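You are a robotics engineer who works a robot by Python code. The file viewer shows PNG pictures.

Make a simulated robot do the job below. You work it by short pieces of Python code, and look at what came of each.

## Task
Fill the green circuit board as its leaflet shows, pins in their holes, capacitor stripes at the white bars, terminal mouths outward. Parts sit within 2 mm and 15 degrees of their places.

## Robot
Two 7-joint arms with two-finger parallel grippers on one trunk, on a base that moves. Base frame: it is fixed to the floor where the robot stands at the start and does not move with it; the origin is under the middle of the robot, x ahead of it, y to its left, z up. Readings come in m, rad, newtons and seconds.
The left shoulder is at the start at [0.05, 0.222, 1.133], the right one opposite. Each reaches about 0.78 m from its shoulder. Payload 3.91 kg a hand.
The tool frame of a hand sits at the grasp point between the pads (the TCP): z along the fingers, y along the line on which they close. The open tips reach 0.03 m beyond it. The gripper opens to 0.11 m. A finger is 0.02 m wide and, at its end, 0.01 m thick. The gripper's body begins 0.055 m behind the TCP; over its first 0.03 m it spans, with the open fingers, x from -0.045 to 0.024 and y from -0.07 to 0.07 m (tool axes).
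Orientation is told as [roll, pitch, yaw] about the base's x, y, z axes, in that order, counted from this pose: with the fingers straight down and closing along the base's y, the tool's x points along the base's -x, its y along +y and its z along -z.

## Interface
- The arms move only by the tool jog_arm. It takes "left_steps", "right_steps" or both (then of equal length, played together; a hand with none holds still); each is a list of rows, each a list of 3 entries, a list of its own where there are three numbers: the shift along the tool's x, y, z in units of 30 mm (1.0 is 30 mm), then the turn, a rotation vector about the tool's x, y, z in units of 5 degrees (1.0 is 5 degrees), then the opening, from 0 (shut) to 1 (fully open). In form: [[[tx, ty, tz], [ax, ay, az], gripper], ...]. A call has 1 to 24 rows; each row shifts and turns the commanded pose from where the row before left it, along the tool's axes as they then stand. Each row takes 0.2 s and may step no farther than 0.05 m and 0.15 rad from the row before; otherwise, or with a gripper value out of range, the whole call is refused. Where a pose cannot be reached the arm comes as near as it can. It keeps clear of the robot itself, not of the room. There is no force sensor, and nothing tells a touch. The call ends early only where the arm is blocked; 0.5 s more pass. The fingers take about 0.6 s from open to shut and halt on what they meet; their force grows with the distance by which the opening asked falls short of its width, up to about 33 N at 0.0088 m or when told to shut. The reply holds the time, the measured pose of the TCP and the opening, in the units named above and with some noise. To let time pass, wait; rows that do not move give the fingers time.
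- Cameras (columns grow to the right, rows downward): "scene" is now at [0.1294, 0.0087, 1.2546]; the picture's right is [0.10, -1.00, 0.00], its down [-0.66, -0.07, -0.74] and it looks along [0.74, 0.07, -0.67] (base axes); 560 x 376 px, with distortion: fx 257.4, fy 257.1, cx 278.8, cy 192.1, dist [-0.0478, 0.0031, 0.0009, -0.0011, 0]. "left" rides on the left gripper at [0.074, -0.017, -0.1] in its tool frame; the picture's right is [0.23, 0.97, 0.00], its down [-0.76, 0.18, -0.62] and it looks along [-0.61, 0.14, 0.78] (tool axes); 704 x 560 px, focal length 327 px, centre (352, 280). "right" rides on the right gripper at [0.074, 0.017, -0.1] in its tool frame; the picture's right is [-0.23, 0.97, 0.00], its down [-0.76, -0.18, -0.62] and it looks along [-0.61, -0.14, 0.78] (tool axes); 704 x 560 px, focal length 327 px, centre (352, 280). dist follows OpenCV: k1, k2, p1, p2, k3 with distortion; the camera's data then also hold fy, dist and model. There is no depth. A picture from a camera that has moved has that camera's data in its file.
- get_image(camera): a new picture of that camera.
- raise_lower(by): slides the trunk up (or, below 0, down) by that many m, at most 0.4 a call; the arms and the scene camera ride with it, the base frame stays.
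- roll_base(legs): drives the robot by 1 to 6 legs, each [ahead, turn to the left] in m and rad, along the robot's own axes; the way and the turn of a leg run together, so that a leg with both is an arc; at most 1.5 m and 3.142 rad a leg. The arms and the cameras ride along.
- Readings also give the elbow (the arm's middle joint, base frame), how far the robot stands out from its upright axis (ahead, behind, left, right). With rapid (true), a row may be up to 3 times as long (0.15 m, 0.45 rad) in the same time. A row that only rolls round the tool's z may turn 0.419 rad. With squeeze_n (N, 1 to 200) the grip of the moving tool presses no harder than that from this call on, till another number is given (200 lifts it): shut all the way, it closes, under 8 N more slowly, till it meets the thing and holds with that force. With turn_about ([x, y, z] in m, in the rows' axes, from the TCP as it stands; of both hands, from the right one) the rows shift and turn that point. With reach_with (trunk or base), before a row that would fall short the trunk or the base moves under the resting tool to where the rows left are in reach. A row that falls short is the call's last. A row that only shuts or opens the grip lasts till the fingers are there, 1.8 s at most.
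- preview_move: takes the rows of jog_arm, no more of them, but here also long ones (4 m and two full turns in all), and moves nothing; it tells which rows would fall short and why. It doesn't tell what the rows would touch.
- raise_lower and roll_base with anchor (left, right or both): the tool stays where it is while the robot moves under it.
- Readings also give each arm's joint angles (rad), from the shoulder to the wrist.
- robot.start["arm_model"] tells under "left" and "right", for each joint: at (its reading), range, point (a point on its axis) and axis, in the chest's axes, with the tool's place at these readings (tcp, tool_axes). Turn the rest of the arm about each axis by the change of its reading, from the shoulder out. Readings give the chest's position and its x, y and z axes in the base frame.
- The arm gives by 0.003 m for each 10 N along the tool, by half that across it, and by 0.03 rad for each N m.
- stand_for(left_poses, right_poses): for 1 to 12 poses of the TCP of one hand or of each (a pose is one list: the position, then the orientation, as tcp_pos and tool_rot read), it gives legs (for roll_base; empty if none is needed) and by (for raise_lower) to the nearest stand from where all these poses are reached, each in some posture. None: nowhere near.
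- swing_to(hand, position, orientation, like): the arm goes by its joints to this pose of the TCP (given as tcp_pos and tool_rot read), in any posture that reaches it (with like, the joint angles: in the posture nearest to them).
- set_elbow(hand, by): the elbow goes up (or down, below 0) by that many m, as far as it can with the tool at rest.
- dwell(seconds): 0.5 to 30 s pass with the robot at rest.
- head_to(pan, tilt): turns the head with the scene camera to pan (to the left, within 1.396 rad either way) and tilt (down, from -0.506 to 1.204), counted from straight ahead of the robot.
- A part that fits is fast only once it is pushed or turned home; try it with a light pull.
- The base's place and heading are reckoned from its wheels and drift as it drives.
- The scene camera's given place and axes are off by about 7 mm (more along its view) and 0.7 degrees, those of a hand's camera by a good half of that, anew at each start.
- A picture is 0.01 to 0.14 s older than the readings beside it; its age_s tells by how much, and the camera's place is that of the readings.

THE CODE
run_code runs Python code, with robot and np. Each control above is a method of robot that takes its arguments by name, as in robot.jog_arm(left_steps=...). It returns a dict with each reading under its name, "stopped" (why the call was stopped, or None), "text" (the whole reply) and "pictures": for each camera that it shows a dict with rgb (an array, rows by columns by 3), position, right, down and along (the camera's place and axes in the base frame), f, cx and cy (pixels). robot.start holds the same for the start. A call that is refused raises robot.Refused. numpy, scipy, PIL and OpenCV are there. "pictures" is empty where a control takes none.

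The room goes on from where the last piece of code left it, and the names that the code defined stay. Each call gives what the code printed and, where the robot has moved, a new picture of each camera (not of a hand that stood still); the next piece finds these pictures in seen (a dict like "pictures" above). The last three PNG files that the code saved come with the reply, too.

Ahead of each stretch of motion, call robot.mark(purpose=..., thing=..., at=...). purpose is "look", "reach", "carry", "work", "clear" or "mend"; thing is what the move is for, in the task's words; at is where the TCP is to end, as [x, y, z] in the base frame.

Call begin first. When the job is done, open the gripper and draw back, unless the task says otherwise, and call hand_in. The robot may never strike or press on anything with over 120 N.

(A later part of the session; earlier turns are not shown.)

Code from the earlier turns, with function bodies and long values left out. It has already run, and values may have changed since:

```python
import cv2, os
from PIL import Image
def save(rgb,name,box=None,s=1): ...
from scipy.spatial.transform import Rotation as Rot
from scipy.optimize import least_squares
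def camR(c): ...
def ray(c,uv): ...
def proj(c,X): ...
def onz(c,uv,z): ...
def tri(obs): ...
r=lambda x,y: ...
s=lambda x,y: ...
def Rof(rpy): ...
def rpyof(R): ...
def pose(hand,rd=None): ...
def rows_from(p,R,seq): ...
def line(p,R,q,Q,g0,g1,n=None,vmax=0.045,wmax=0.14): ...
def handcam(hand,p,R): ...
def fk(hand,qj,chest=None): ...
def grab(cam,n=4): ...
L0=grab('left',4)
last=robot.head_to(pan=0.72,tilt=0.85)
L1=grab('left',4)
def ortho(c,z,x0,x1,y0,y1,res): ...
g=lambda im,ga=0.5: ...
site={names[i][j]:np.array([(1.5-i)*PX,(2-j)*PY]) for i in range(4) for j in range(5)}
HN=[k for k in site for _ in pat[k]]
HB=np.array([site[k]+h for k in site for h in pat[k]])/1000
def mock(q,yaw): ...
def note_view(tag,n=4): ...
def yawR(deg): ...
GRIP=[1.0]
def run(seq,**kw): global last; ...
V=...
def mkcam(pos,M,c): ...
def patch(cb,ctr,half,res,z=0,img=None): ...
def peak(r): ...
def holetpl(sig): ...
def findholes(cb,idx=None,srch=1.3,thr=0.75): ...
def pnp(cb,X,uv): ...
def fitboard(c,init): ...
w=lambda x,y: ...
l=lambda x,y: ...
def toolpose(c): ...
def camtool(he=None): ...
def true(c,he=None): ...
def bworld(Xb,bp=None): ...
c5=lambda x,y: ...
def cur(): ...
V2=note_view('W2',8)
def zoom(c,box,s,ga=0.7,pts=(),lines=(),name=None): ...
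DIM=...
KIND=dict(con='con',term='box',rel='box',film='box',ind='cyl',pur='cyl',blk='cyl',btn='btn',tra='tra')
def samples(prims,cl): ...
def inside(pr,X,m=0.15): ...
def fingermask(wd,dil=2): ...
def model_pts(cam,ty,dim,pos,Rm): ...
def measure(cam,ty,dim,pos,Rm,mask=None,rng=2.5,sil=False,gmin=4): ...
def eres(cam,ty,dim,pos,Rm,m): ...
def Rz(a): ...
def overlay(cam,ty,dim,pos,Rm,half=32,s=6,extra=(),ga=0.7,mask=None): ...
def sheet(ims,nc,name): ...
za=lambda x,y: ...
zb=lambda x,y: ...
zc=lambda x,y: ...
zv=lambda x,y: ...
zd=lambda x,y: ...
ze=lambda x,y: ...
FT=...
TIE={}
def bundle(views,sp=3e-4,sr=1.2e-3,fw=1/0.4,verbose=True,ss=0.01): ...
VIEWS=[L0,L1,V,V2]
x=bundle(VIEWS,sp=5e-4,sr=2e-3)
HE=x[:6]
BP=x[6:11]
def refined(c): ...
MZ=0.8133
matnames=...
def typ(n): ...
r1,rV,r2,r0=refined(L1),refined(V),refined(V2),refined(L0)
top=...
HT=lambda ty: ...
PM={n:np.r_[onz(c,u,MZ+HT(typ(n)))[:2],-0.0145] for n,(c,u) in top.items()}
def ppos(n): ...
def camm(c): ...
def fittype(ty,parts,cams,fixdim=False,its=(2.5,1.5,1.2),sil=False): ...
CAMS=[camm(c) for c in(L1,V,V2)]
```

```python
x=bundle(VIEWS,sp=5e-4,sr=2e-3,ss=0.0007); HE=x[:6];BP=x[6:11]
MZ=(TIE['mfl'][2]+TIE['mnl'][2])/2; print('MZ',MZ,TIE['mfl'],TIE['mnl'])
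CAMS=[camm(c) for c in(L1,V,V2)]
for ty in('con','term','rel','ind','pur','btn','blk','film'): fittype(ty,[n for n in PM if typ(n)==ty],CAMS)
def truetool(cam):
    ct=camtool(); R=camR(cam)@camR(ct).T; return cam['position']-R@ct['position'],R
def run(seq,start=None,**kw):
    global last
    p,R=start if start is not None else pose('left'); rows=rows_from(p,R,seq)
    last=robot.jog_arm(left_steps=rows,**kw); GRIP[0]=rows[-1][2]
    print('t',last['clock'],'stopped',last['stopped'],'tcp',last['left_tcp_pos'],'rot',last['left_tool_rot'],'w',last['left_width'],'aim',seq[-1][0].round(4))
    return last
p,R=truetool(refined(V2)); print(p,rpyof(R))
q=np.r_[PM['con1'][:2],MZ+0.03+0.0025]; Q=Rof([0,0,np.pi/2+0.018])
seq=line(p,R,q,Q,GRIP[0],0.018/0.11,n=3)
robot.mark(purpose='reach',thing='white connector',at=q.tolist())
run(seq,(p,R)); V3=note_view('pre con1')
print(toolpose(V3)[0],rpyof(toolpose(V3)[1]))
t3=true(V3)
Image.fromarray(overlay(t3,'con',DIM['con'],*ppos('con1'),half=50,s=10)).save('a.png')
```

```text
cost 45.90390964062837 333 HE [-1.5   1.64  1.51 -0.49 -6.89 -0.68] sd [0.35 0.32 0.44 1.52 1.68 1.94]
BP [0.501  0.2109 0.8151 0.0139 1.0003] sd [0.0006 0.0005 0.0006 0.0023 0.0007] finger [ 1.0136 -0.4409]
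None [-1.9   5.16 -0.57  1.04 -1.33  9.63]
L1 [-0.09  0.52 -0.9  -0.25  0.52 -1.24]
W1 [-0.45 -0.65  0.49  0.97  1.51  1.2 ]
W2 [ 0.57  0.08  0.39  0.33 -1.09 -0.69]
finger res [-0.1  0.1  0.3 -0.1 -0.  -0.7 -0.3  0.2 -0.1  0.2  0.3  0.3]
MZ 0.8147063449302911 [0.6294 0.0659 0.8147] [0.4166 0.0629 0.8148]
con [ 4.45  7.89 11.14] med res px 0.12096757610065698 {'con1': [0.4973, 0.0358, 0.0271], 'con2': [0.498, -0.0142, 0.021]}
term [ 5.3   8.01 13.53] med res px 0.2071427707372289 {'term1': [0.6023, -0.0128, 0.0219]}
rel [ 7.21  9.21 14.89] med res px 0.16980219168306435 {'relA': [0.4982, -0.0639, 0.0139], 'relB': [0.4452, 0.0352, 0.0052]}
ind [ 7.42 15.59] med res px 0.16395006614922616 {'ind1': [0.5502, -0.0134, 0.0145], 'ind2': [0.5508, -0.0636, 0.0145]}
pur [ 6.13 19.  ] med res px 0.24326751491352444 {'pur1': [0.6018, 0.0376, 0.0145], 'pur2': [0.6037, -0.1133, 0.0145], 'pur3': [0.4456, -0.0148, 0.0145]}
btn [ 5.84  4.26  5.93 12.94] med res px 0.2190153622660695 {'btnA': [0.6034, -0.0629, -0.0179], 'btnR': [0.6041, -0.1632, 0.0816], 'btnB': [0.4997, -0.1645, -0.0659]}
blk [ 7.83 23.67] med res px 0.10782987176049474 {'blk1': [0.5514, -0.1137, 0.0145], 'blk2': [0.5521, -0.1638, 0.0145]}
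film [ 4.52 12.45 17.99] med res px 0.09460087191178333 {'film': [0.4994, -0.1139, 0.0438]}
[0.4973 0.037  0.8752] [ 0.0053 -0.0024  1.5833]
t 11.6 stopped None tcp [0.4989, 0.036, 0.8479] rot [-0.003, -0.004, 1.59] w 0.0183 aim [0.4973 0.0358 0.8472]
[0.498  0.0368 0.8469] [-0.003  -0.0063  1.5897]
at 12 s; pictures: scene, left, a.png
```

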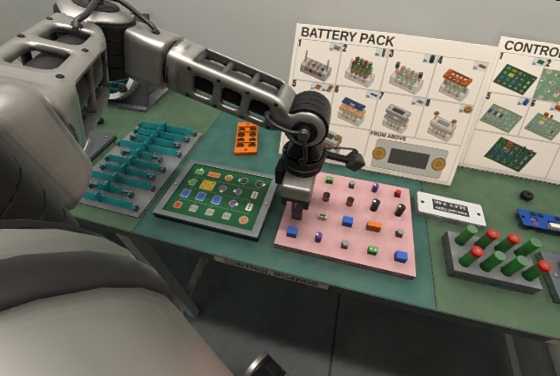

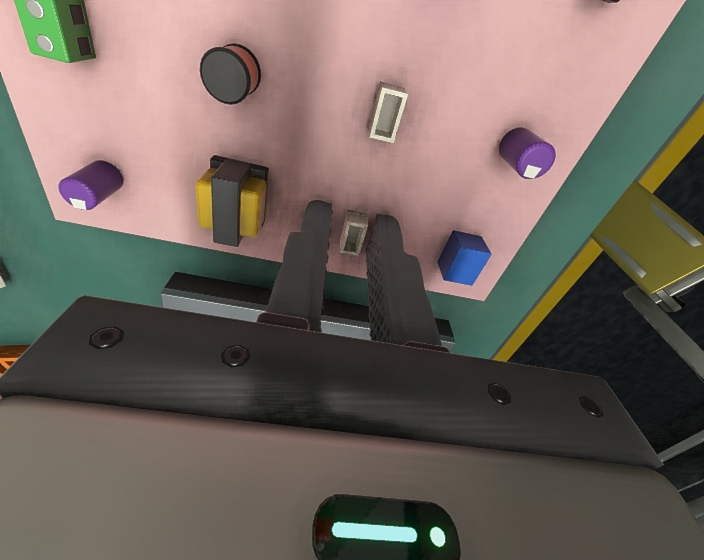

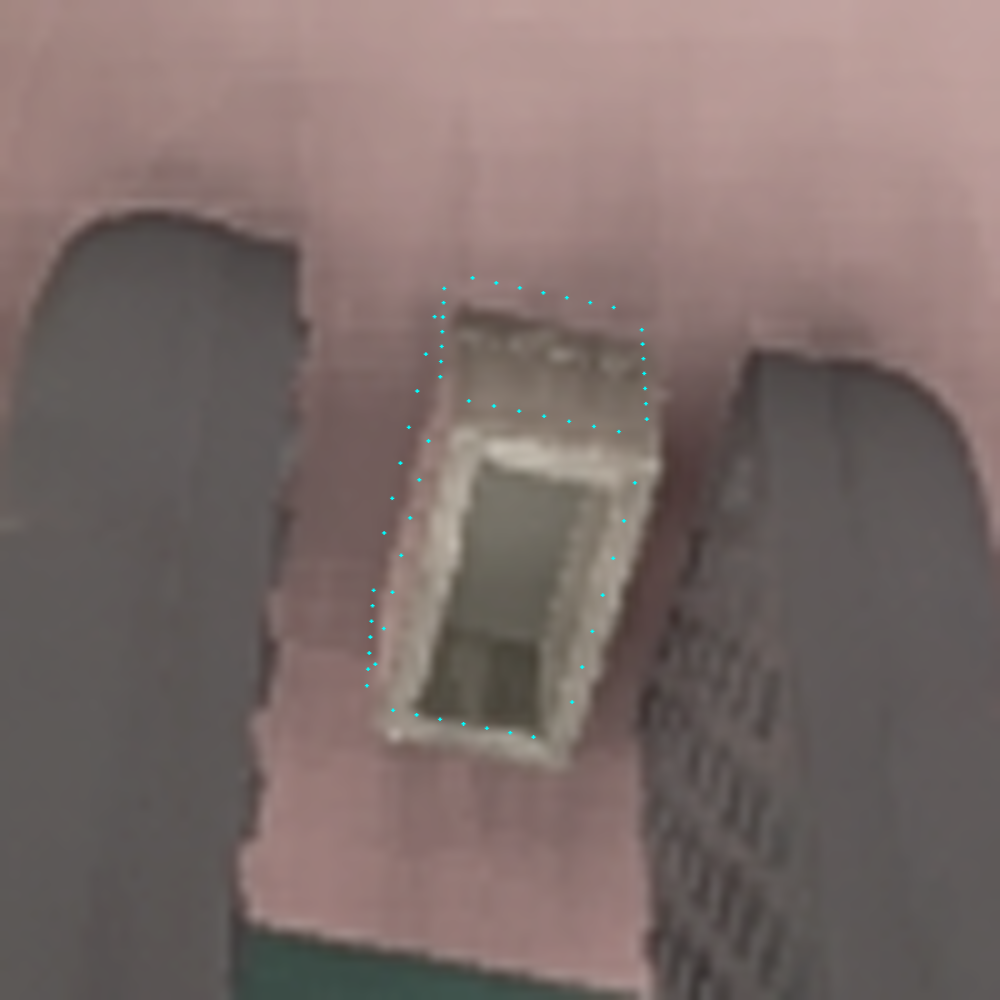

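```python
import time
from scipy.sparse import lil_matrix
fr=onz(refined(L1),c5(297,870),MZ); print(fr)
a_=0.0145; ctr=(TIE['mnl']+fr)/2; dl=Rz(-a_)@(fr-TIE['mnl']); MAT=np.array([ctr[0],ctr[1],a_,abs(dl[0])/2,abs(dl[1])/2]); print(MAT)
ONMAT=set(n for row in matnames for n in row)-{'tra'}
def gridpos(n):
    i,j=[(i,j) for i in range(4) for j in range(5) if matnames[i][j]==n][0]
    return MAT[:2]+Rz(MAT[2])[:2,:2]@np.array([(1.5-i)*0.052,(2-j)*0.05])
for n in ONMAT:
    if n in PM: print(n,((PM[n][:2]-gridpos(n))*1000).round(1),end='; ')
    else: PM[n]=np.r_[gridpos(n),0.0145]
def matpts(m):
    u=np.linspace(-.97,.97,40); o=np.ones(40); z=0*o
    X=np.vstack([np.c_[m[3]*o,m[4]*u],np.c_[-m[3]*o,m[4]*u],np.c_[m[3]*u,m[4]*o],np.c_[m[3]*u,-m[4]*o]])
    T=np.vstack([np.c_[z,o,z]]*2+[np.c_[o,z,z]]*2); Rm=Rz(m[2])
    return np.c_[X,np.zeros(160)]@Rm.T+[m[0],m[1],MZ],T@Rm.T
def edgesearch(cam,Wp,T,mask,rng,gmin,chk=None):
    fwd=(Wp-cam['position'])@camR(cam)[:,2]>0.03
    uv=proj(cam,Wp); t=proj(cam,Wp+T*1e-3)-uv; t/=np.linalg.norm(t,axis=1)[:,None]+1e-9; n=np.c_[-t[:,1],t[:,0]]
    ok=fwd&(uv[:,0]>5)&(uv[:,0]<698)&(uv[:,1]>5)&(uv[:,1]<555); ii=np.clip(np.nan_to_num(uv).round().astype(int),0,[703,559]); ok&=mask[ii[:,1],ii[:,0]]==0
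    idx=np.where(ok)[0]
    if len(idx)==0: return idx,np.zeros((0,2)),np.zeros((0,2)),np.zeros(0)
    s=np.arange(-rng-0.5,rng+0.51,0.25); im=cam['rgb'].astype(np.float32); prof=0
    for k in(-2,-1,0,1,2):
        Q=uv[idx,None]+n[idx,None]*s[None,:,None]+t[idx,None]*k
        prof=prof+cv2.remap(im,Q[...,0].astype(np.float32),Q[...,1].astype(np.float32),cv2.INTER_CUBIC)/5
    gr=np.linalg.norm(prof[:,4:]-prof[:,:-4],axis=2); s2=s[2:-2]; j=gr[:,1:-1].argmax(1)+1; r_=np.arange(len(idx)); a,b,c=gr[r_,j-1],gr[r_,j],gr[r_,j+1]
    off=s2[j]+0.25*np.clip(0.5*(a-c)/np.minimum(a-2*b+c,-1e-6),-1,1); good=(b>gmin)&(j>1)&(j<len(s2)-2)
    return idx[good],(uv[idx]+n[idx]*off[:,None])[good],n[idx][good],np.ones(good.sum())
def camd(c,d):
    p,R=c['tp']; ct=camtool(); p=p+d[:3];R=Rot.from_rotvec(d[3:]).as_matrix()@R
    r=mkcam(p+R@ct['position'],R@camR(ct),c); return r
def visible(cam,pos):
    if (pos-cam['position'])@camR(cam)[:,2]<0.04: return False
    u=proj(cam,pos)[0]; return -30<u[0]<734 and -30<u[1]<380
def boardcam(cam):
    Rb=Rz(BP[3]); return mkcam(Rb.T@(cam['position']-BP[:3]),Rb.T@camR(cam),cam)
SP,SR=6e-4,2e-3
def locate_mat(c,skip=(),verbose=True):
    c['tp']=toolpose(c); c['mask']=fingermask(c['rd']['left_width']); d=np.zeros(6); c.setdefault('onmat',sorted(ONMAT-set(skip)))
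    for rng in(6,4,2.5,1.5,1.2):
        cam=camd(c,d); Wl=[];U=[];N=[];G_=[]
        for n in c['onmat']:
            pos,Rm=ppos(n)
            if not visible(cam,pos): continue
            ty=typ(n); m=measure(cam,ty,DIM[ty],pos,Rm,mask=c['mask'],rng=rng,sil=rng>3)
            if len(m[0])>5: Wl.append(model_pts(cam,ty,DIM[ty],pos,Rm)[-1][m[0]]);U.append(m[1]);N.append(m[2]);G_.append(m[3]*0.6)
        Wp,T=matpts(MAT); m=edgesearch(cam,Wp,T,c['mask'],rng,25); Wl.append(Wp[m[0]]);U.append(m[1]);N.append(m[2]);G_.append(m[3])
        Wl,U,N,G_=np.vstack(Wl),np.vstack(U),np.vstack(N),np.concatenate(G_)
        r=least_squares(lambda d:np.r_[((proj(camd(c,d),Wl)-U)*N).sum(1)*G_/0.3,d/np.r_[[SP]*3,[SR]*3]],d,x_scale=1e-3,loss='soft_l1' if rng>3 else 'cauchy',f_scale=1.5); d=r.x
    c['d']=d
    if verbose: print('locate',c['tag'],'d',(d*1000).round(2),'n',len(U),'med',(np.median(abs(r.fun))*0.3).round(3))
    return camd(c,d)
cam=locate_mat(V3); p,R=truetool(cam); print(p,rpyof(R),'part in tool mm',(R.T@(ppos('con1')[0]-p)*1000).round(2))
sheet([overlay(cam,typ(n),DIM[typ(n)],*ppos(n),half=40,s=6) for n in('con1','con2','relB','pur1','pur3','ind1')],3,'a.png')
```

```text
[ 0.6327 -0.19    0.8147]
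[ 0.5246 -0.0636  0.0145  0.1062  0.128 ]
btnR [-0.  -0.8]; term1 [ 0.4 -0.4]; con2 [ 0.1 -0.2]; btnB [-0.4 -0.6]; relB [ 0.  -0.1]; relA [-0.4  0.1]; pur3 [-0.3 -0.1]; blk2 [ 0.  -0.7]; blk1 [ 0.  -0.6]; pur2 [ 0.3 -0.9]; film [0.1 0.1]; pur1 [0.6 0.1]; ind1 [ 0.2 -0.2]; btnA [ 0.7 -0.5]; con1 [ 0.1 -0.3]; ind2 [ 0.2 -0.4]; locate pre con1 d [ 0.85 -1.   -0.49 -0.96  1.86 -0.63] n 464 med 0.129
[0.4988 0.0358 0.8464] [-0.0011 -0.0054  1.589 ] part in tool mm [ 0.17  1.53 31.7 ]
at 12 s; pictures: a.png
```

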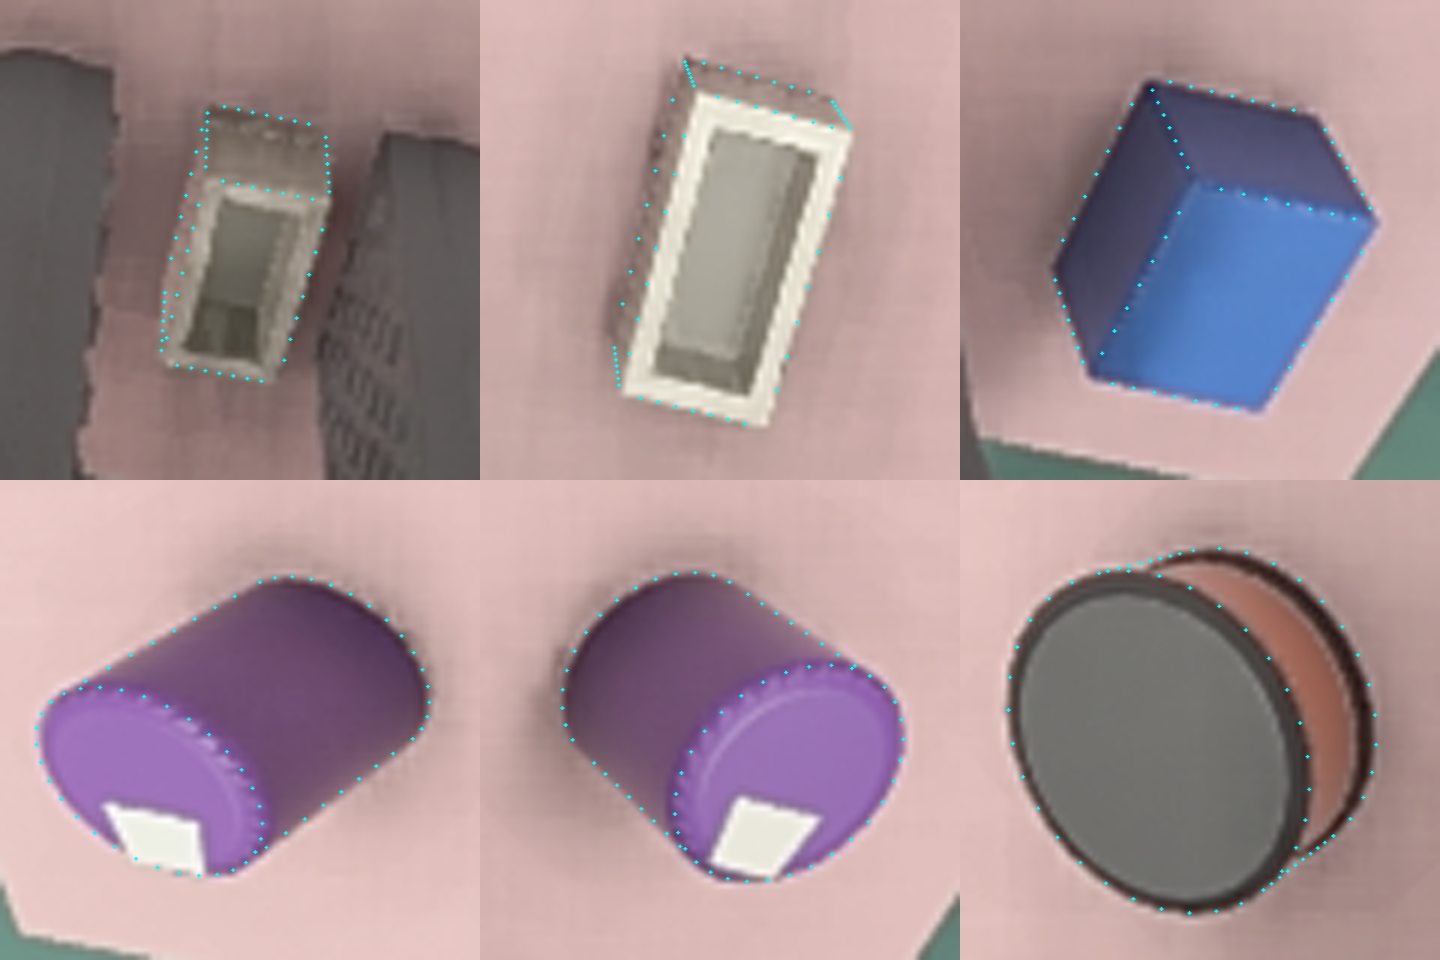

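```python
q=p+R@np.array([0,0.0015,-0.0003])
seq=[(q,R,GRIP[0]),(q,R,0.0)]
run(seq,(p,R),squeeze_n=20); V4=note_view('grasp con1')
cam=locate_mat(V4,skip=['con1']); p,R=truetool(cam); print(p,rpyof(R),'part in tool mm',(R.T@(ppos('con1')[0]-p)*1000).round(2))
Image.fromarray(overlay(cam,'con',DIM['con'],*ppos('con1'),half=50,s=10)).save('a.png')
```

```text
t 12.4 stopped None tcp [0.4989, 0.0356, 0.8476] rot [-0.003, -0.004, 1.59] w 0.0083 aim [0.4973 0.0358 0.8467]
locate grasp con1 d [ 0.28 -1.04 -0.43  0.3   0.85 -1.5 ] n 402 med 0.132
[0.4975 0.0354 0.8465] [-0.0014 -0.0047  1.5888] part in tool mm [-0.18  0.25 31.83]
at 12 s; pictures: scene, left, a.png
```

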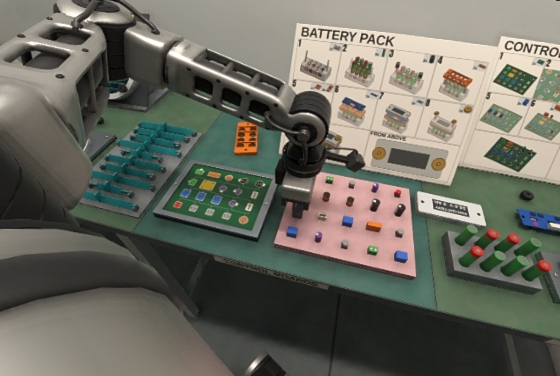

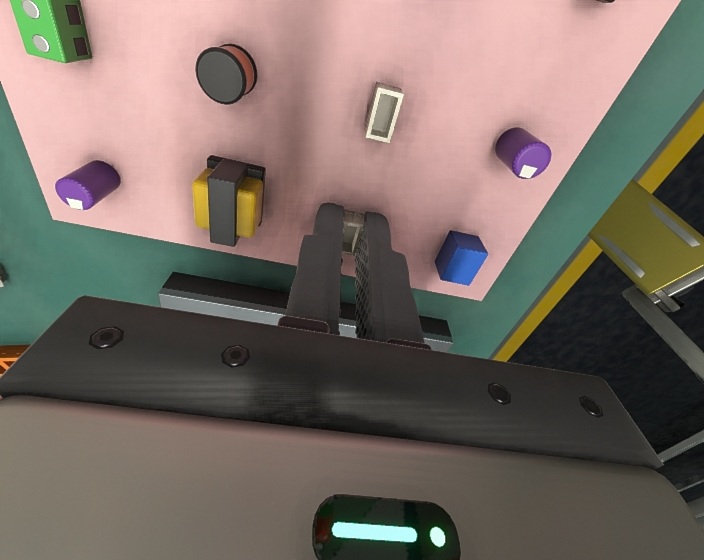

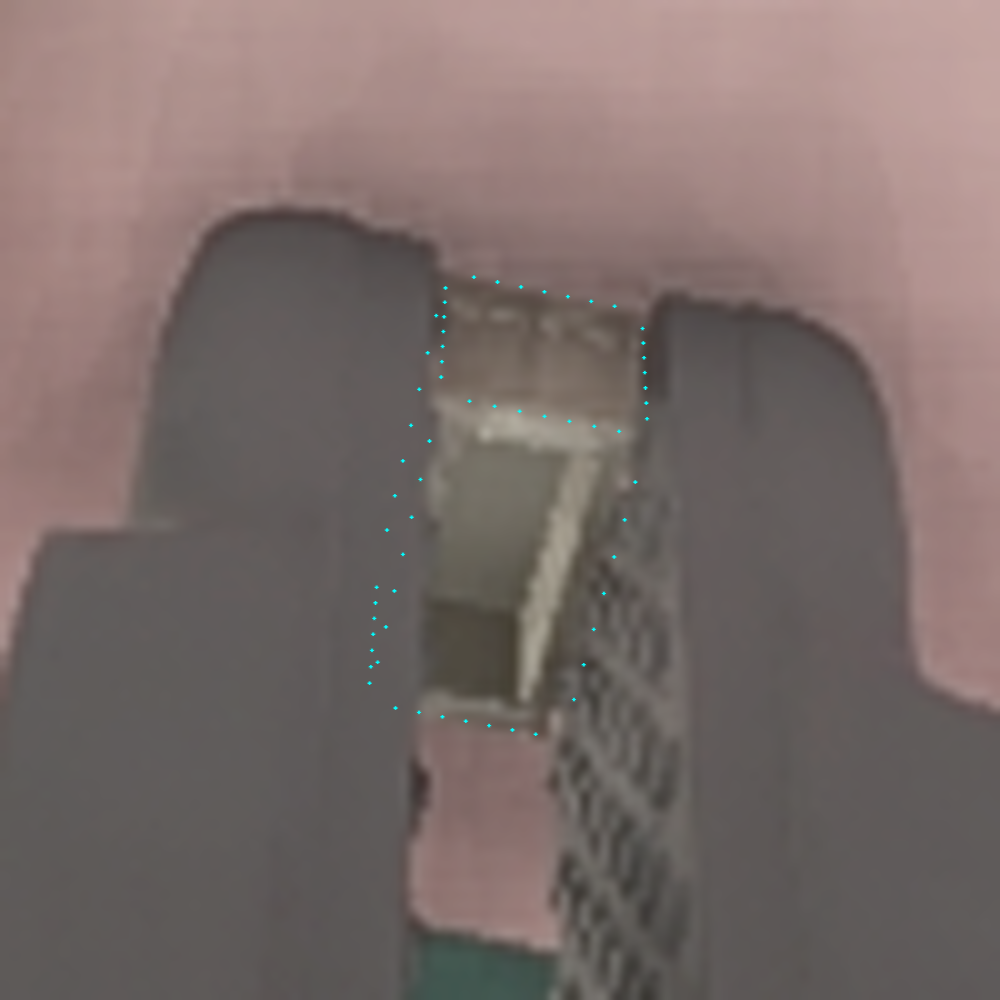

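```python
def arc(p,R,q,Q,ztop,g0,g1,dyaw=None,vmax=0.04,wmax=0.142,up=(0.22,0.65,0.92),dn=(0.3,0.75),nup=2,ndn=1,gk=None):
    # straight up, across on a rounded path while turning, straight down
    e0,e1=rpyof(R),rpyof(Q)
    if dyaw is None: dyaw=(e1[2]-e0[2]+np.pi)%(2*np.pi)-np.pi
    D=np.linalg.norm((q-p)[:2]); m=int(np.ceil(max(D/vmax,abs(dyaw)/wmax,1.5)+1.2))
    wv=np.ones(m); wv[0]=wv[-1]=0.4; u=np.r_[np.zeros(nup),np.cumsum(wv)/wv.sum(),np.ones(ndn)]; n=len(u)
    seq=[]
    for k in range(n):
        zu=p[2]+(ztop-p[2])*(up[k] if k<len(up) else 1); j=n-1-k
        zd=q[2]+(ztop-q[2])*(0 if j==0 else dn[j-1] if j<=len(dn) else 1)
        z=zu+zd-ztop
        T0=Rz(-e0[2])@R; T1=Rz(-e1[2])@Q; Tk=Rot.from_rotvec(Rot.from_matrix(T1@T0.T).as_rotvec()*u[k]).as_matrix()@T0
        gg=g0 if (gk is not None and k<gk) else g1
        seq.append((np.r_[(p+(q-p)*u[k])[:2],z],Rz(e0[2]+dyaw*u[k])@Tk,gg))
    return seq
def sitepos(s): return bworld(site[s]/1000)[0]
INH=R.T@(ppos('con1')[0]-p); INR=R.T@ppos('con1')[1]
Q=Rof([0,0,BP[3]]); q=sitepos('conF')+[0,0,0.011]-Q@INH
seq=arc(p,R,q,Q,MZ+0.032+0.034,0,0)
for s_ in seq: print(s_[0].round(4),np.degrees(rpyof(s_[1])).round(1))
print(robot.preview_move(left_steps=rows_from(p,R,seq))['text'])
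robot.mark(purpose='carry',thing='white connector',at=(q-[0,0,0.011]).tolist())
run(seq,(p,R)); V5=note_view('hover conF')
zoom(V5,(290,150,420,280),9,0.6,name='a.png')
```

```text
[0.4975 0.0354 0.8541] [-0.1 -0.3 91. ]
[0.4975 0.0354 0.8687] [-0.1 -0.3 91. ]
[0.4983 0.0389 0.878 ] [-0.1 -0.3 88. ]
[0.5001 0.0475 0.8807] [-0.1 -0.2 80.3]
[0.5019 0.0561 0.8807] [-0.1 -0.2 72.7]
[0.5037 0.0647 0.8807] [-0.1 -0.2 65. ]
[0.5055 0.0733 0.8807] [-0.  -0.2 57.4]
[0.5073 0.0818 0.8807] [-0.  -0.1 49.7]
[0.5091 0.0904 0.8807] [-0.  -0.1 42.1]
[0.5109 0.099  0.8807] [-0.  -0.1 34.4]
[0.5127 0.1076 0.8807] [-0.  -0.1 26.8]
[0.5145 0.1162 0.8807] [-0.  -0.1 19.2]
[0.5163 0.1248 0.8807] [-0.  -0.  11.5]
[0.5181 0.1334 0.875 ] [-0.  -0.   3.9]
[0.5189 0.1368 0.8648] [0.  0.  0.8]
[0.5189 0.1368 0.8579] [0.  0.  0.8]
every row is in reach
t 16.0 stopped None tcp [0.5195, 0.1377, 0.8578] rot [0.0, 0.0, 0.019] w 0.0083 aim [0.5189 0.1368 0.8579]
at 16 s; pictures: scene, left, a.png
```

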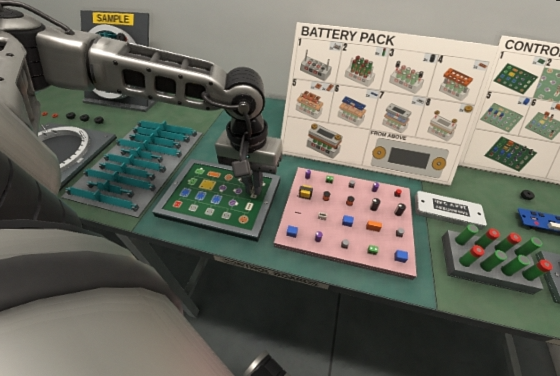

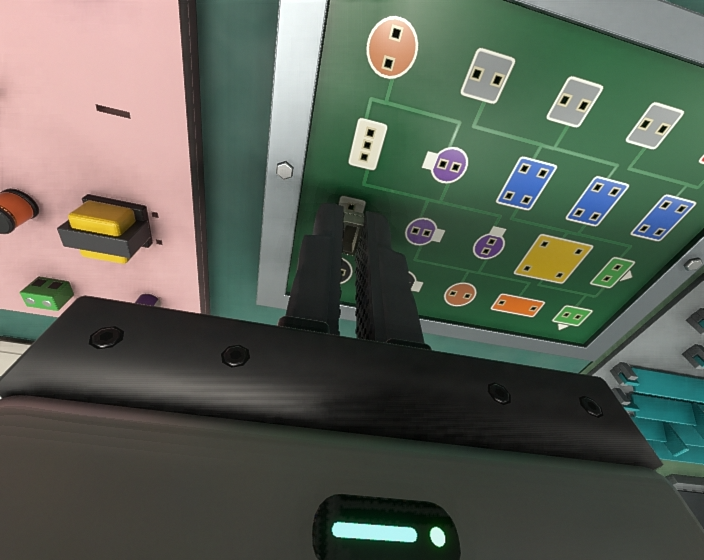

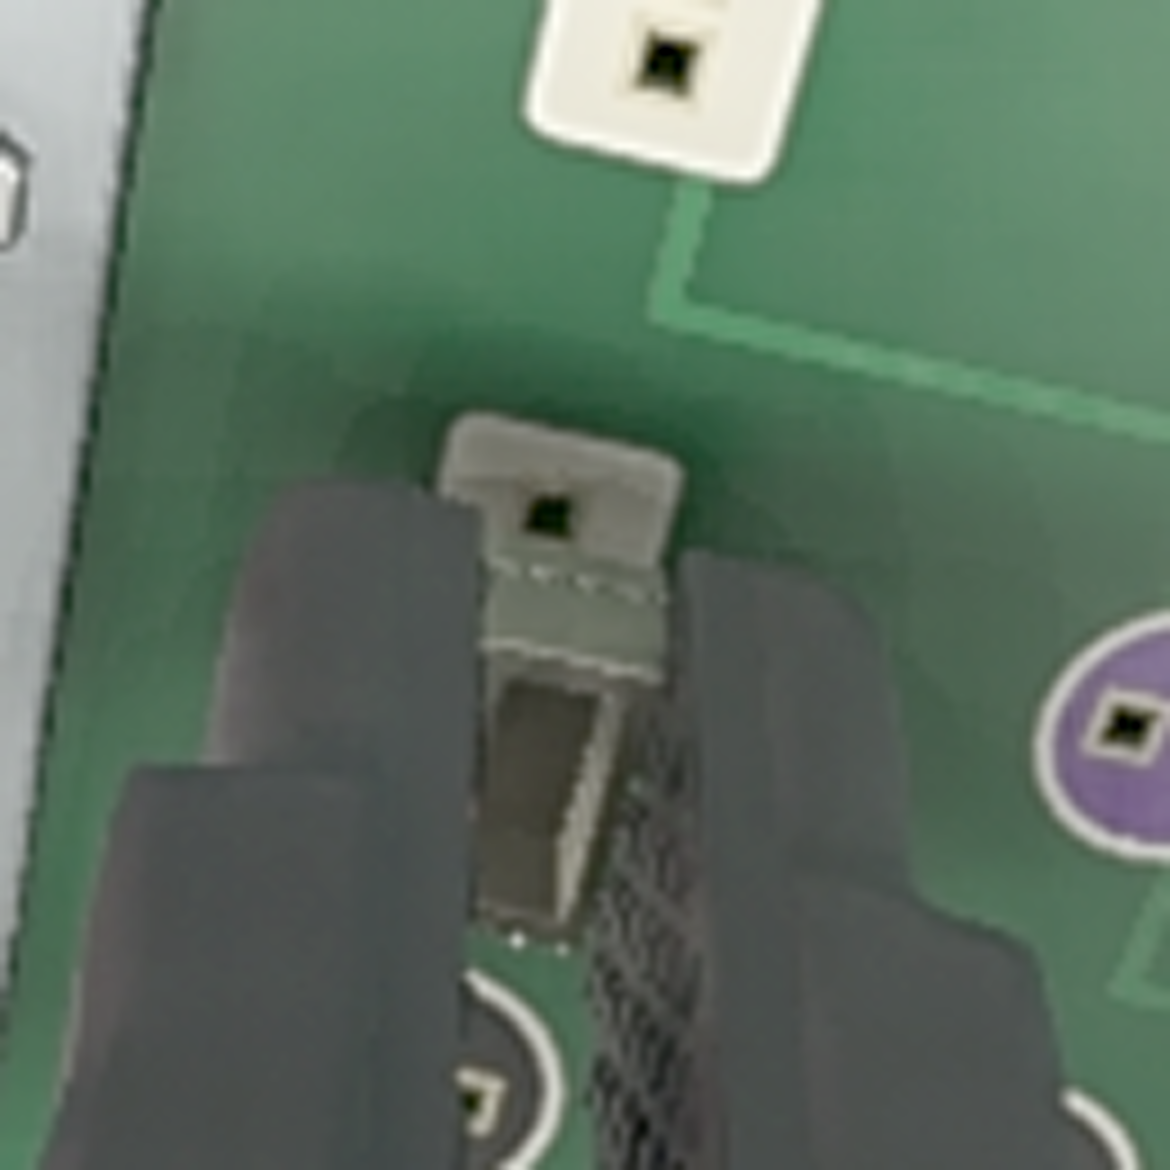

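```python
FILLED=set()
def locate_board(c,verbose=True,target=None):
    c['tp']=toolpose(c); c['mask']=fingermask(c['rd']['left_width'],dil=5); d=np.zeros(6); c.setdefault('filled',set(FILLED))
    for srch,thr in((2.4,0.7),(1.0,0.72),(0.7,0.72)):
        cam=camd(c,d); cb=boardcam(cam); idx=[]
        for k in range(len(HB)):
            u=proj(cb,np.r_[HB[k],0])[0]
            if HN[k] in c['filled'] or HN[k]==target or not(8<u[0]<696 and 8<u[1]<400) or c['mask'][int(u[1]),int(u[0])]: continue
            idx.append(k)
        h=findholes(cb,idx,srch,thr); ks=list(h); X=bworld(HB[ks]); U=np.array([h[k][0] for k in ks])
        r=least_squares(lambda d:np.r_[((proj(camd(c,d),X)-U)/0.15).ravel(),d/np.r_[[SP]*3,[SR]*3]],d,x_scale=1e-3,loss='soft_l1' if srch>2 else 'cauchy',f_scale=2); d=r.x
    e=np.linalg.norm(r.fun[:-6].reshape(-1,2),axis=1)*0.15
    c['d']=d; c['holes']={k:h[k] for k,ee in zip(ks,e) if ee<0.6}
    if verbose: print('locate',c['tag'],'d',(d*1000).round(2),'holes',len(c['holes']),'/',len(idx),'med',np.median(e).round(3))
    return camd(c,d)
def report(cam,s):
    p,R=truetool(cam); pp=p+R@INH; e=Rz(-BP[3])@(pp-sitepos(s))*1000
    Rp=Rz(-BP[3])@R@INR; eu=np.degrees(Rot.from_matrix(Rp).as_euler('xyz'))
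    print('part-site mm',e.round(2),'part rpy deg',eu.round(2),'tool',p.round(4),np.degrees(rpyof(R)).round(2))
    return p,R
cam=locate_board(V5,target='conF'); p,R=report(cam,'conF')
print(findholes(boardcam(cam),[k for k in range(len(HB)) if HN[k]=='conF'],1.0,0.5),proj(cam,bworld(HB[[k for k in range(len(HB)) if HN[k]=='conF']])))
Image.fromarray(np.hstack([overlay(cam,'con',DIM['con'],p+R@INH,R@INR,half=36,s=10,ga=0.55),overlay(camd(V4,V4['d']),'con',DIM['con'],*ppos('con1'),half=36,s=10,ga=0.55)])).save('a.png')
zoom(V5,(0,90,200,320),6,0.6,name='b.png')
pt=patch(boardcam(cam),site['conN']/1000,0.012,0.00002); Image.fromarray(pt).save('c.png')
```

```text
locate hover conF d [ 1.5  -1.07  0.52  1.42  1.1  -1.04] holes 41 / 41 med 0.035
part-site mm [-0.42  0.79 10.07] part rpy deg [ -0.24   0.09 -89.24] tool [0.5184 0.1376 0.857 ] [ 0.01 -0.03  1.04]
{22: (array([350.6358, 206.8636]), np.float32(0.9645099))} [[346.1616 224.8319]
 [348.4535 215.9326]
 [350.8358 206.682 ]]
at 16 s; pictures: a.png, b.png, c.png
```

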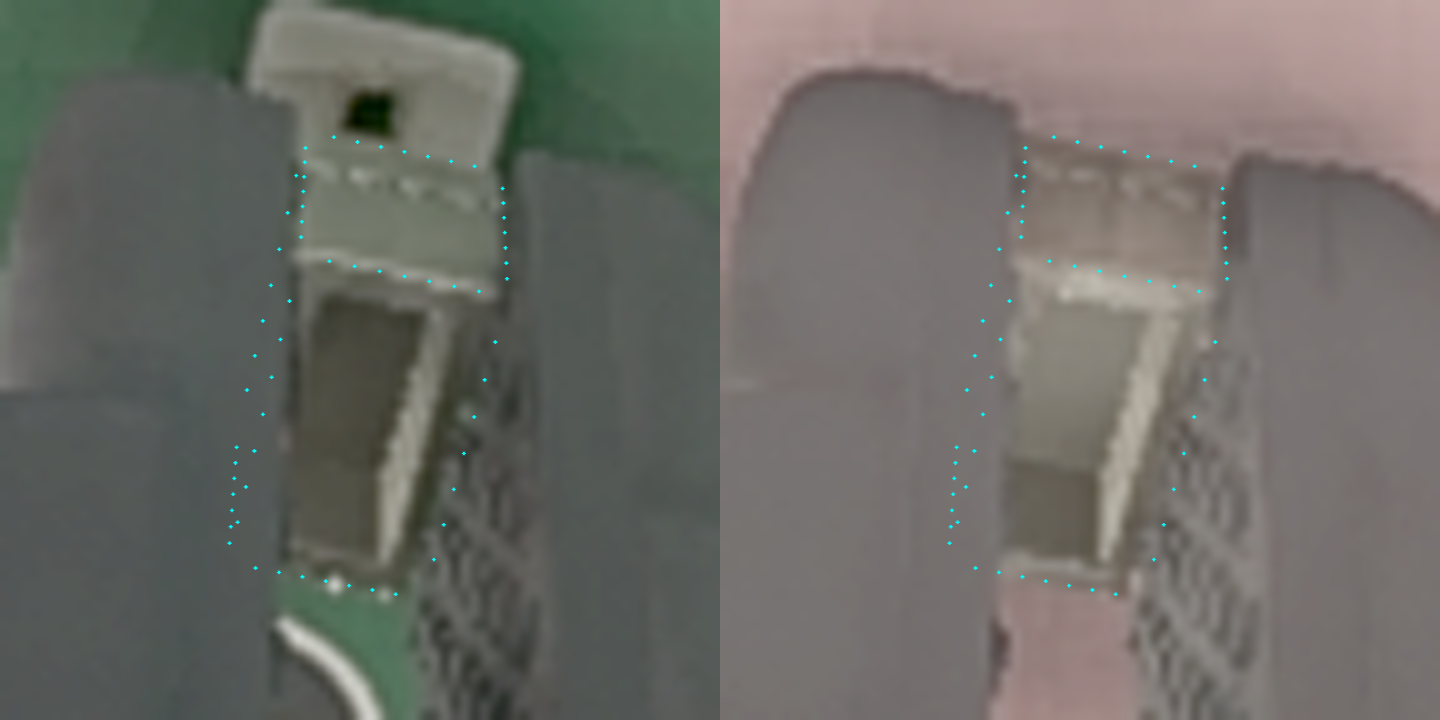

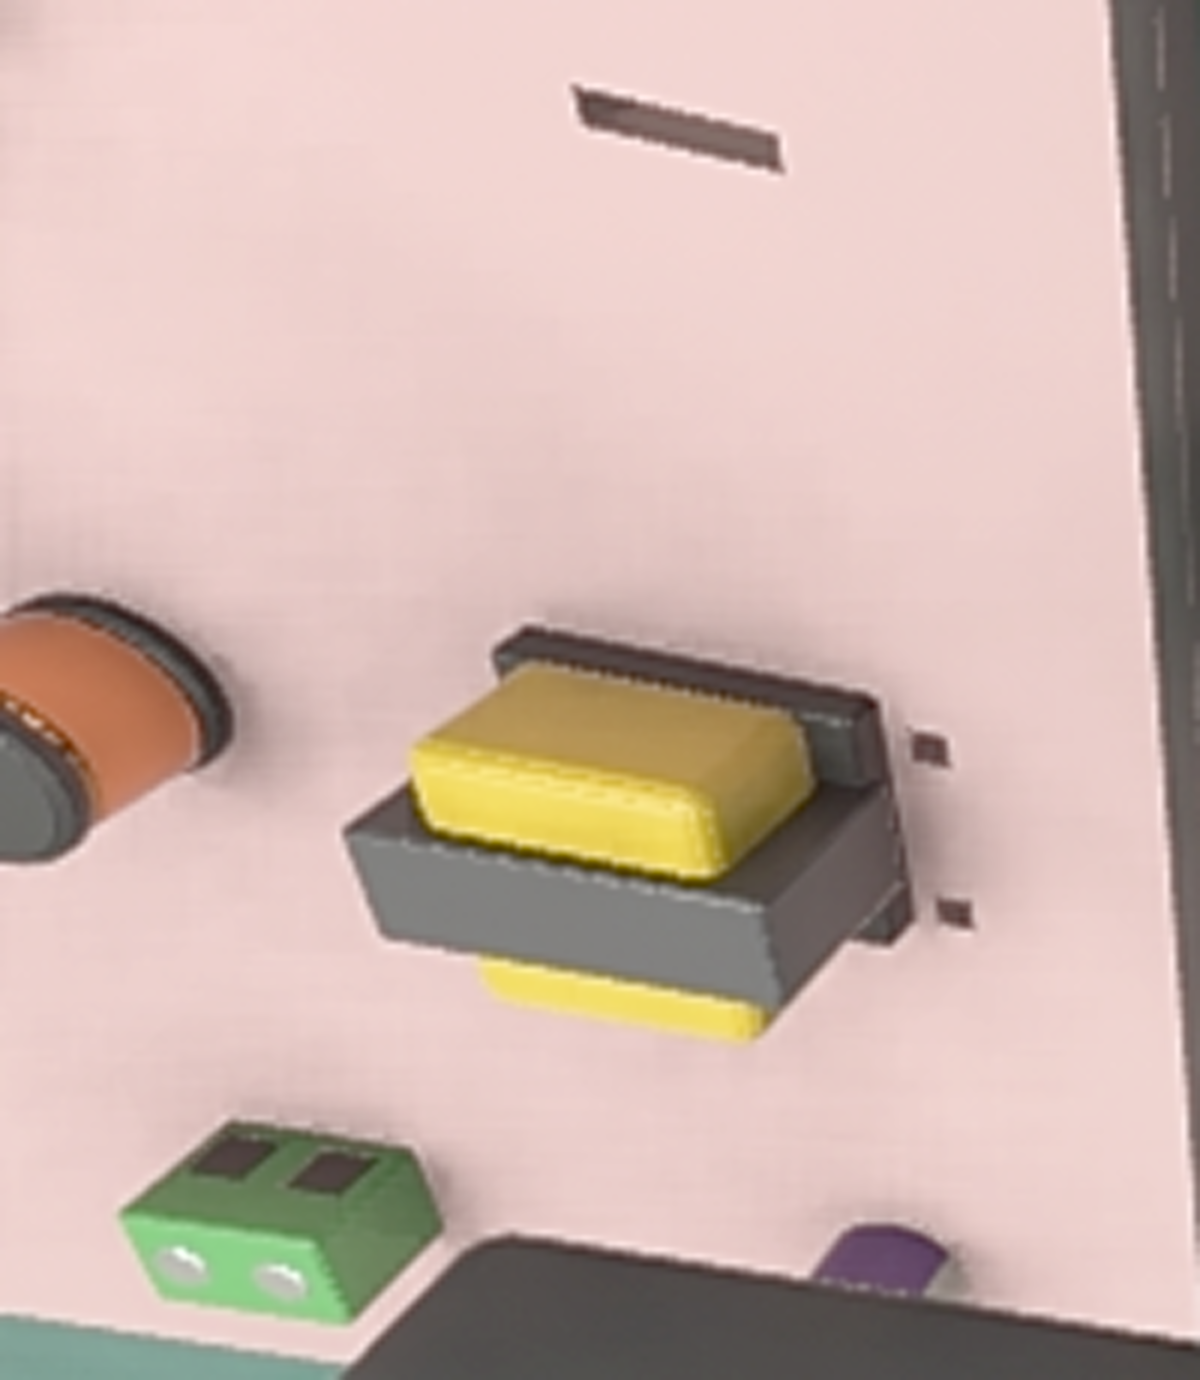

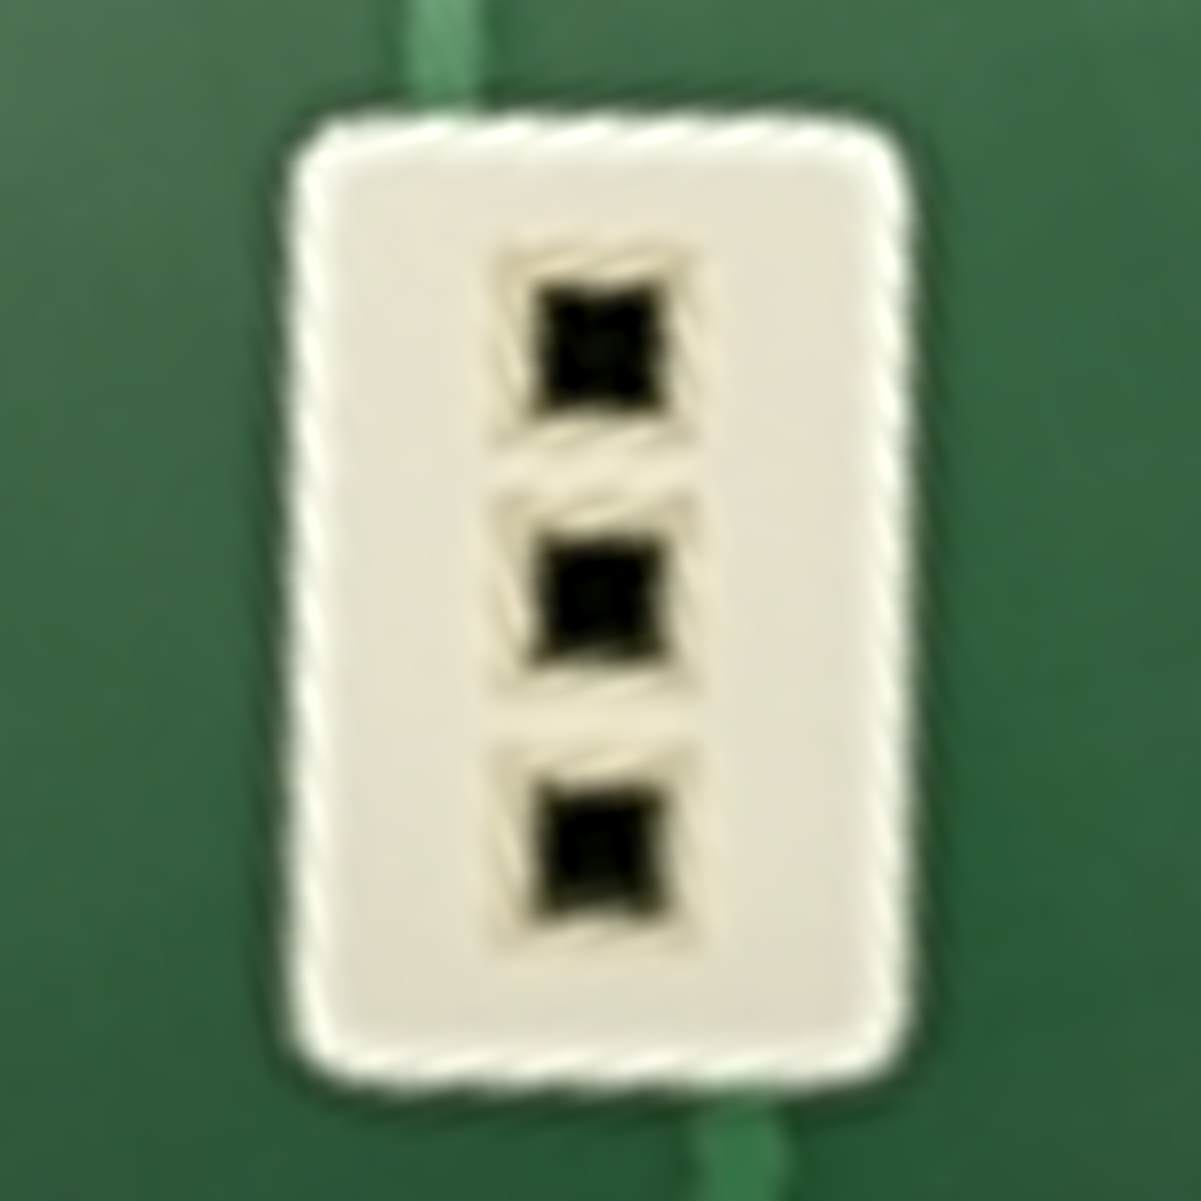

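```python
INH[1]=0.00003
def aim(s,h,Q):
    return sitepos(s)+[0,0,h]-Q@INH
Q=Rof([0,0,BP[3]]); q=aim('conF',0.006,Q)
run([(q,Q,0)],(p,R)); V6=note_view('low conF')
cam=locate_board(V6,target='conF'); p,R=report(cam,'conF')
Image.fromarray(overlay(cam,'con',DIM['con'],p+R@INH,R@INR,half=36,s=12,ga=0.55)).save('a.png')
```

```text
t 16.6 stopped None tcp [0.5186, 0.135, 0.8543] rot [0.002, -0.001, 0.011] w 0.0083 aim [0.5189 0.1371 0.8529]
locate low conF d [-0.96  0.57  0.13  0.63  0.12 -1.44] holes 41 / 41 med 0.046
part-site mm [-0.42 -0.61  6.4 ] part rpy deg [ -0.27   0.13 -89.72] tool [0.5184 0.1364 0.8533] [ 0.05 -0.    0.56]
at 17 s; pictures: scene, left, a.png
```

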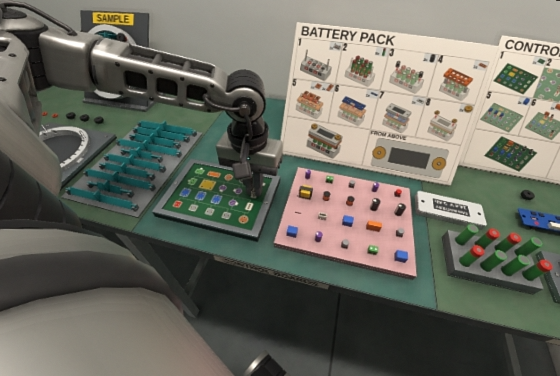

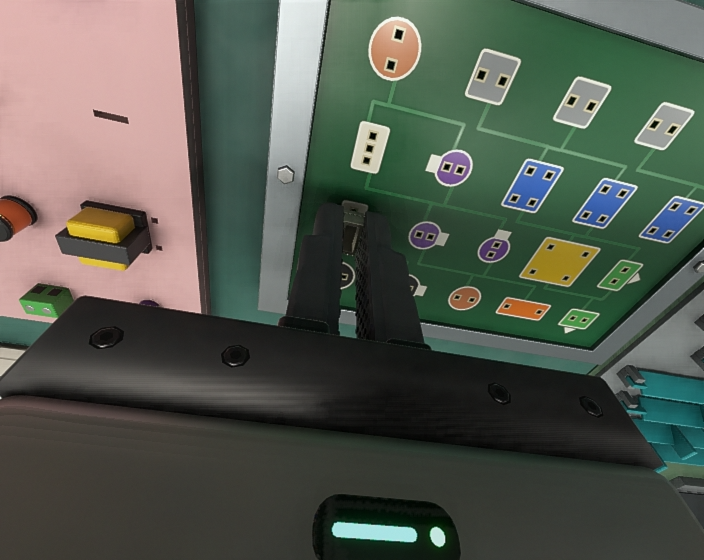

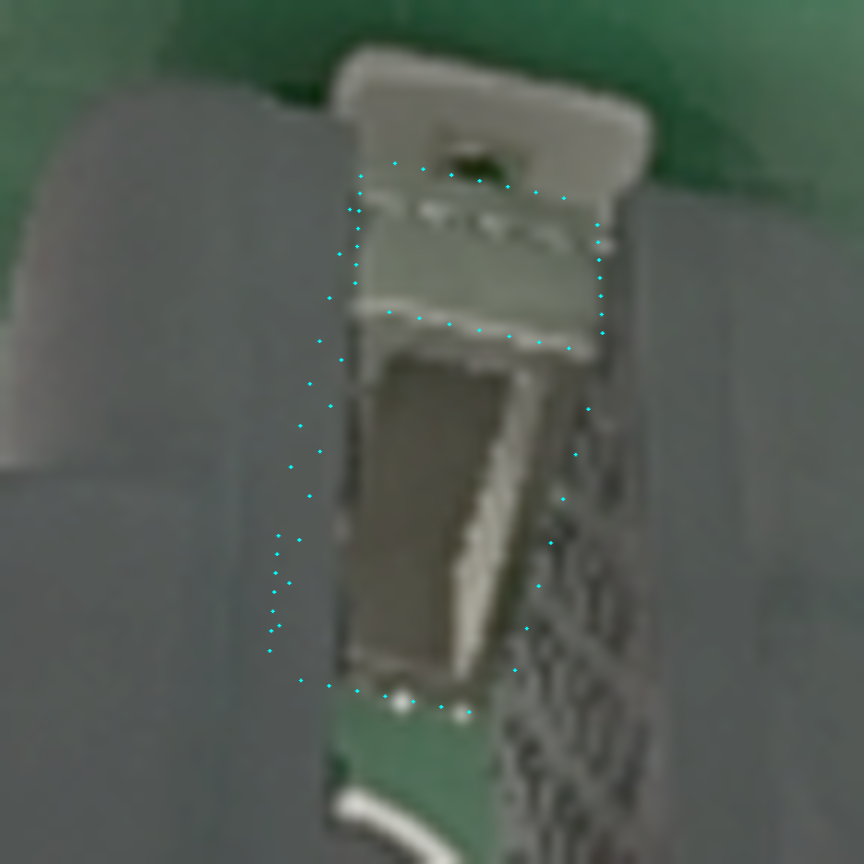

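```python
q=aim('conF',0.0056,R)
run([(q,R,0)],(p,R)); V7=note_view('low2 conF')
cam=locate_board(V7,target='conF'); p,R=report(cam,'conF')
print(last['left_joint angles'],last['chest position'],last['robot x, y, heading'])
Image.fromarray(overlay(cam,'con',DIM['con'],p+R@INH,R@INR,half=36,s=12,ga=0.55)).save('a.png')
```

```text
t 17.0 stopped None tcp [0.5182, 0.138, 0.8532] rot [0.0, -0.001, 0.013] w 0.0083 aim [0.5189 0.137  0.8525]
locate low2 conF d [-0.95  0.33  1.11  0.28  0.76 -0.84] holes 41 / 41 med 0.035
part-site mm [0.33 0.48 5.26] part rpy deg [ -0.24   0.09 -89.69] tool [0.5192 0.1375 0.8522] [ 0.01 -0.03  0.58]
[1.66, 1.335, -1.995, 2.068, -1.717, 1.265, -1.936] [0.0571, -0.0143, 1.133] [0.0562, -0.0197, -0.443]
at 17 s; pictures: scene, a.png
```

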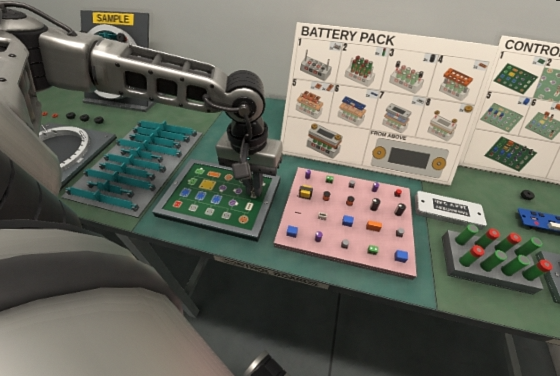

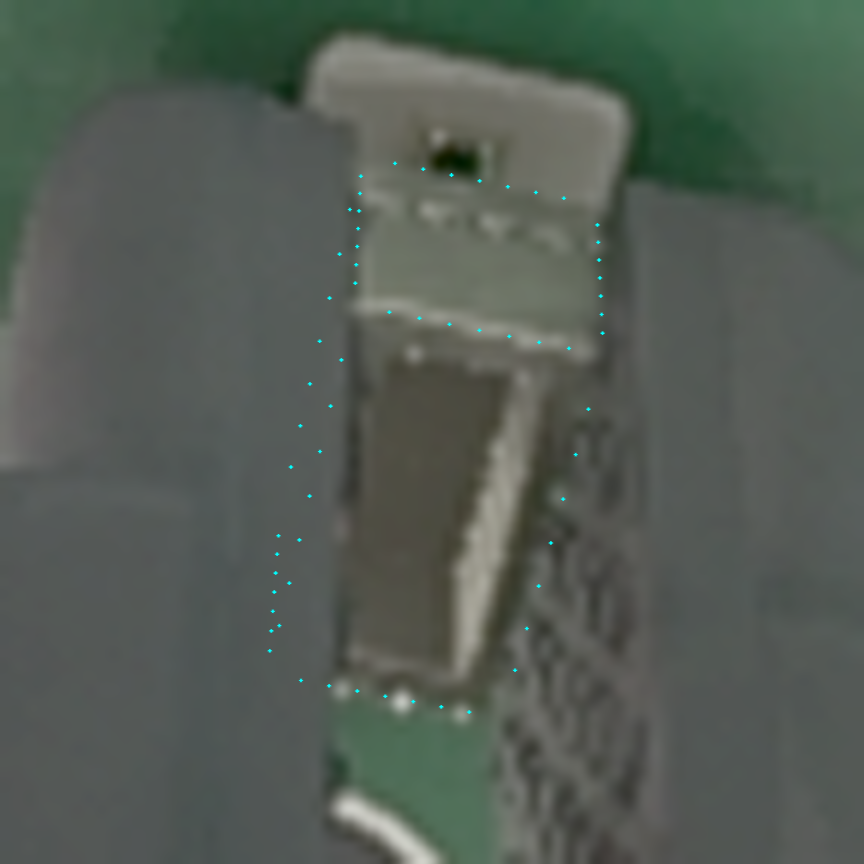

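```python
last=robot.dwell(seconds=0.5); V8=note_view('low3 conF')
cam=locate_board(V8,target='conF'); p,R=report(cam,'conF')
print(last['left_tcp_pos'],last['left_joint angles'],last['chest position'],last['robot x, y, heading'])
for c in (V5,V6,V7,V8): print(c['rd']['left_joint angles'],c['rd']['chest position'],c['rd']['left_elbow'])
```

```text
locate low3 conF d [-0.92  0.38  1.14  0.31  0.68 -0.87] holes 41 / 41 med 0.04
part-site mm [0.27 0.55 5.29] part rpy deg [ -0.24   0.1  -89.69] tool [0.5191 0.1376 0.8522] [ 0.02 -0.03  0.58]
[0.5181, 0.1381, 0.8533] [1.66, 1.335, -1.995, 2.068, -1.717, 1.265, -1.936] [0.057, -0.0143, 1.133] [0.0562, -0.0197, -0.443]
[1.672, 1.34, -1.991, 2.075, -1.709, 1.279, -1.929] [0.0571, -0.0143, 1.133] [0.3984, 0.3874, 1.133]
[1.663, 1.333, -1.993, 2.072, -1.716, 1.269, -1.93] [0.0571, -0.0143, 1.133] [0.4002, 0.3855, 1.1309]
[1.66, 1.335, -1.995, 2.068, -1.717, 1.265, -1.936] [0.0571, -0.0143, 1.133] [0.3989, 0.3856, 1.1324]
[1.66, 1.335, -1.995, 2.068, -1.717, 1.265, -1.936] [0.057, -0.0143, 1.133] [0.4005, 0.3847, 1.1354]
at 18 s; pictures: scene
```

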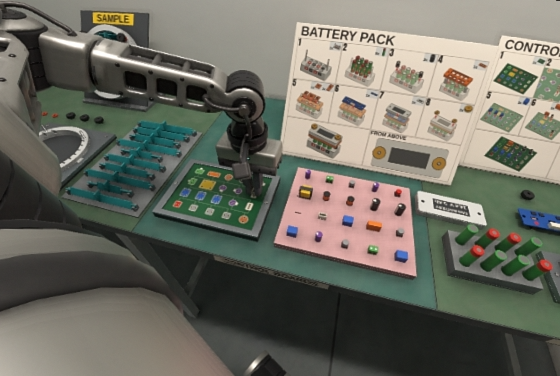

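```python
q=aim('conF',0.0048,R); q[:2]=p[:2]+0.8*(q[:2]-p[:2])
seq=[(np.r_[q[:2],aim('conF',h,R)[2]],R,0) for h in(0.0048,0.0032,0.0015)]
robot.mark(purpose='work',thing='white connector',at=aim('conF',0,R).tolist())
run(seq,(p,R)); V9=note_view('in conF')
cam=locate_board(V9,target='conF'); p,R=report(cam,'conF')
Image.fromarray(overlay(cam,'con',DIM['con'],p+R@INH,R@INR,half=36,s=12,ga=0.55)).save('a.png')
```

```text
t 18.4 stopped None tcp [0.5185, 0.137, 0.8496] rot [0.0, -0.001, 0.013] w 0.0083 aim [0.5189 0.1372 0.8484]
locate in conF d [ 1.59 -0.69 -0.06 -0.62 -0.82 -1.68] holes 40 / 40 med 0.044
part-site mm [0.52 0.02 2.8 ] part rpy deg [ -0.23   0.09 -89.67] tool [0.5194 0.1371 0.8497] [ 0.01 -0.04  0.6 ]
at 18 s; pictures: scene, a.png
```

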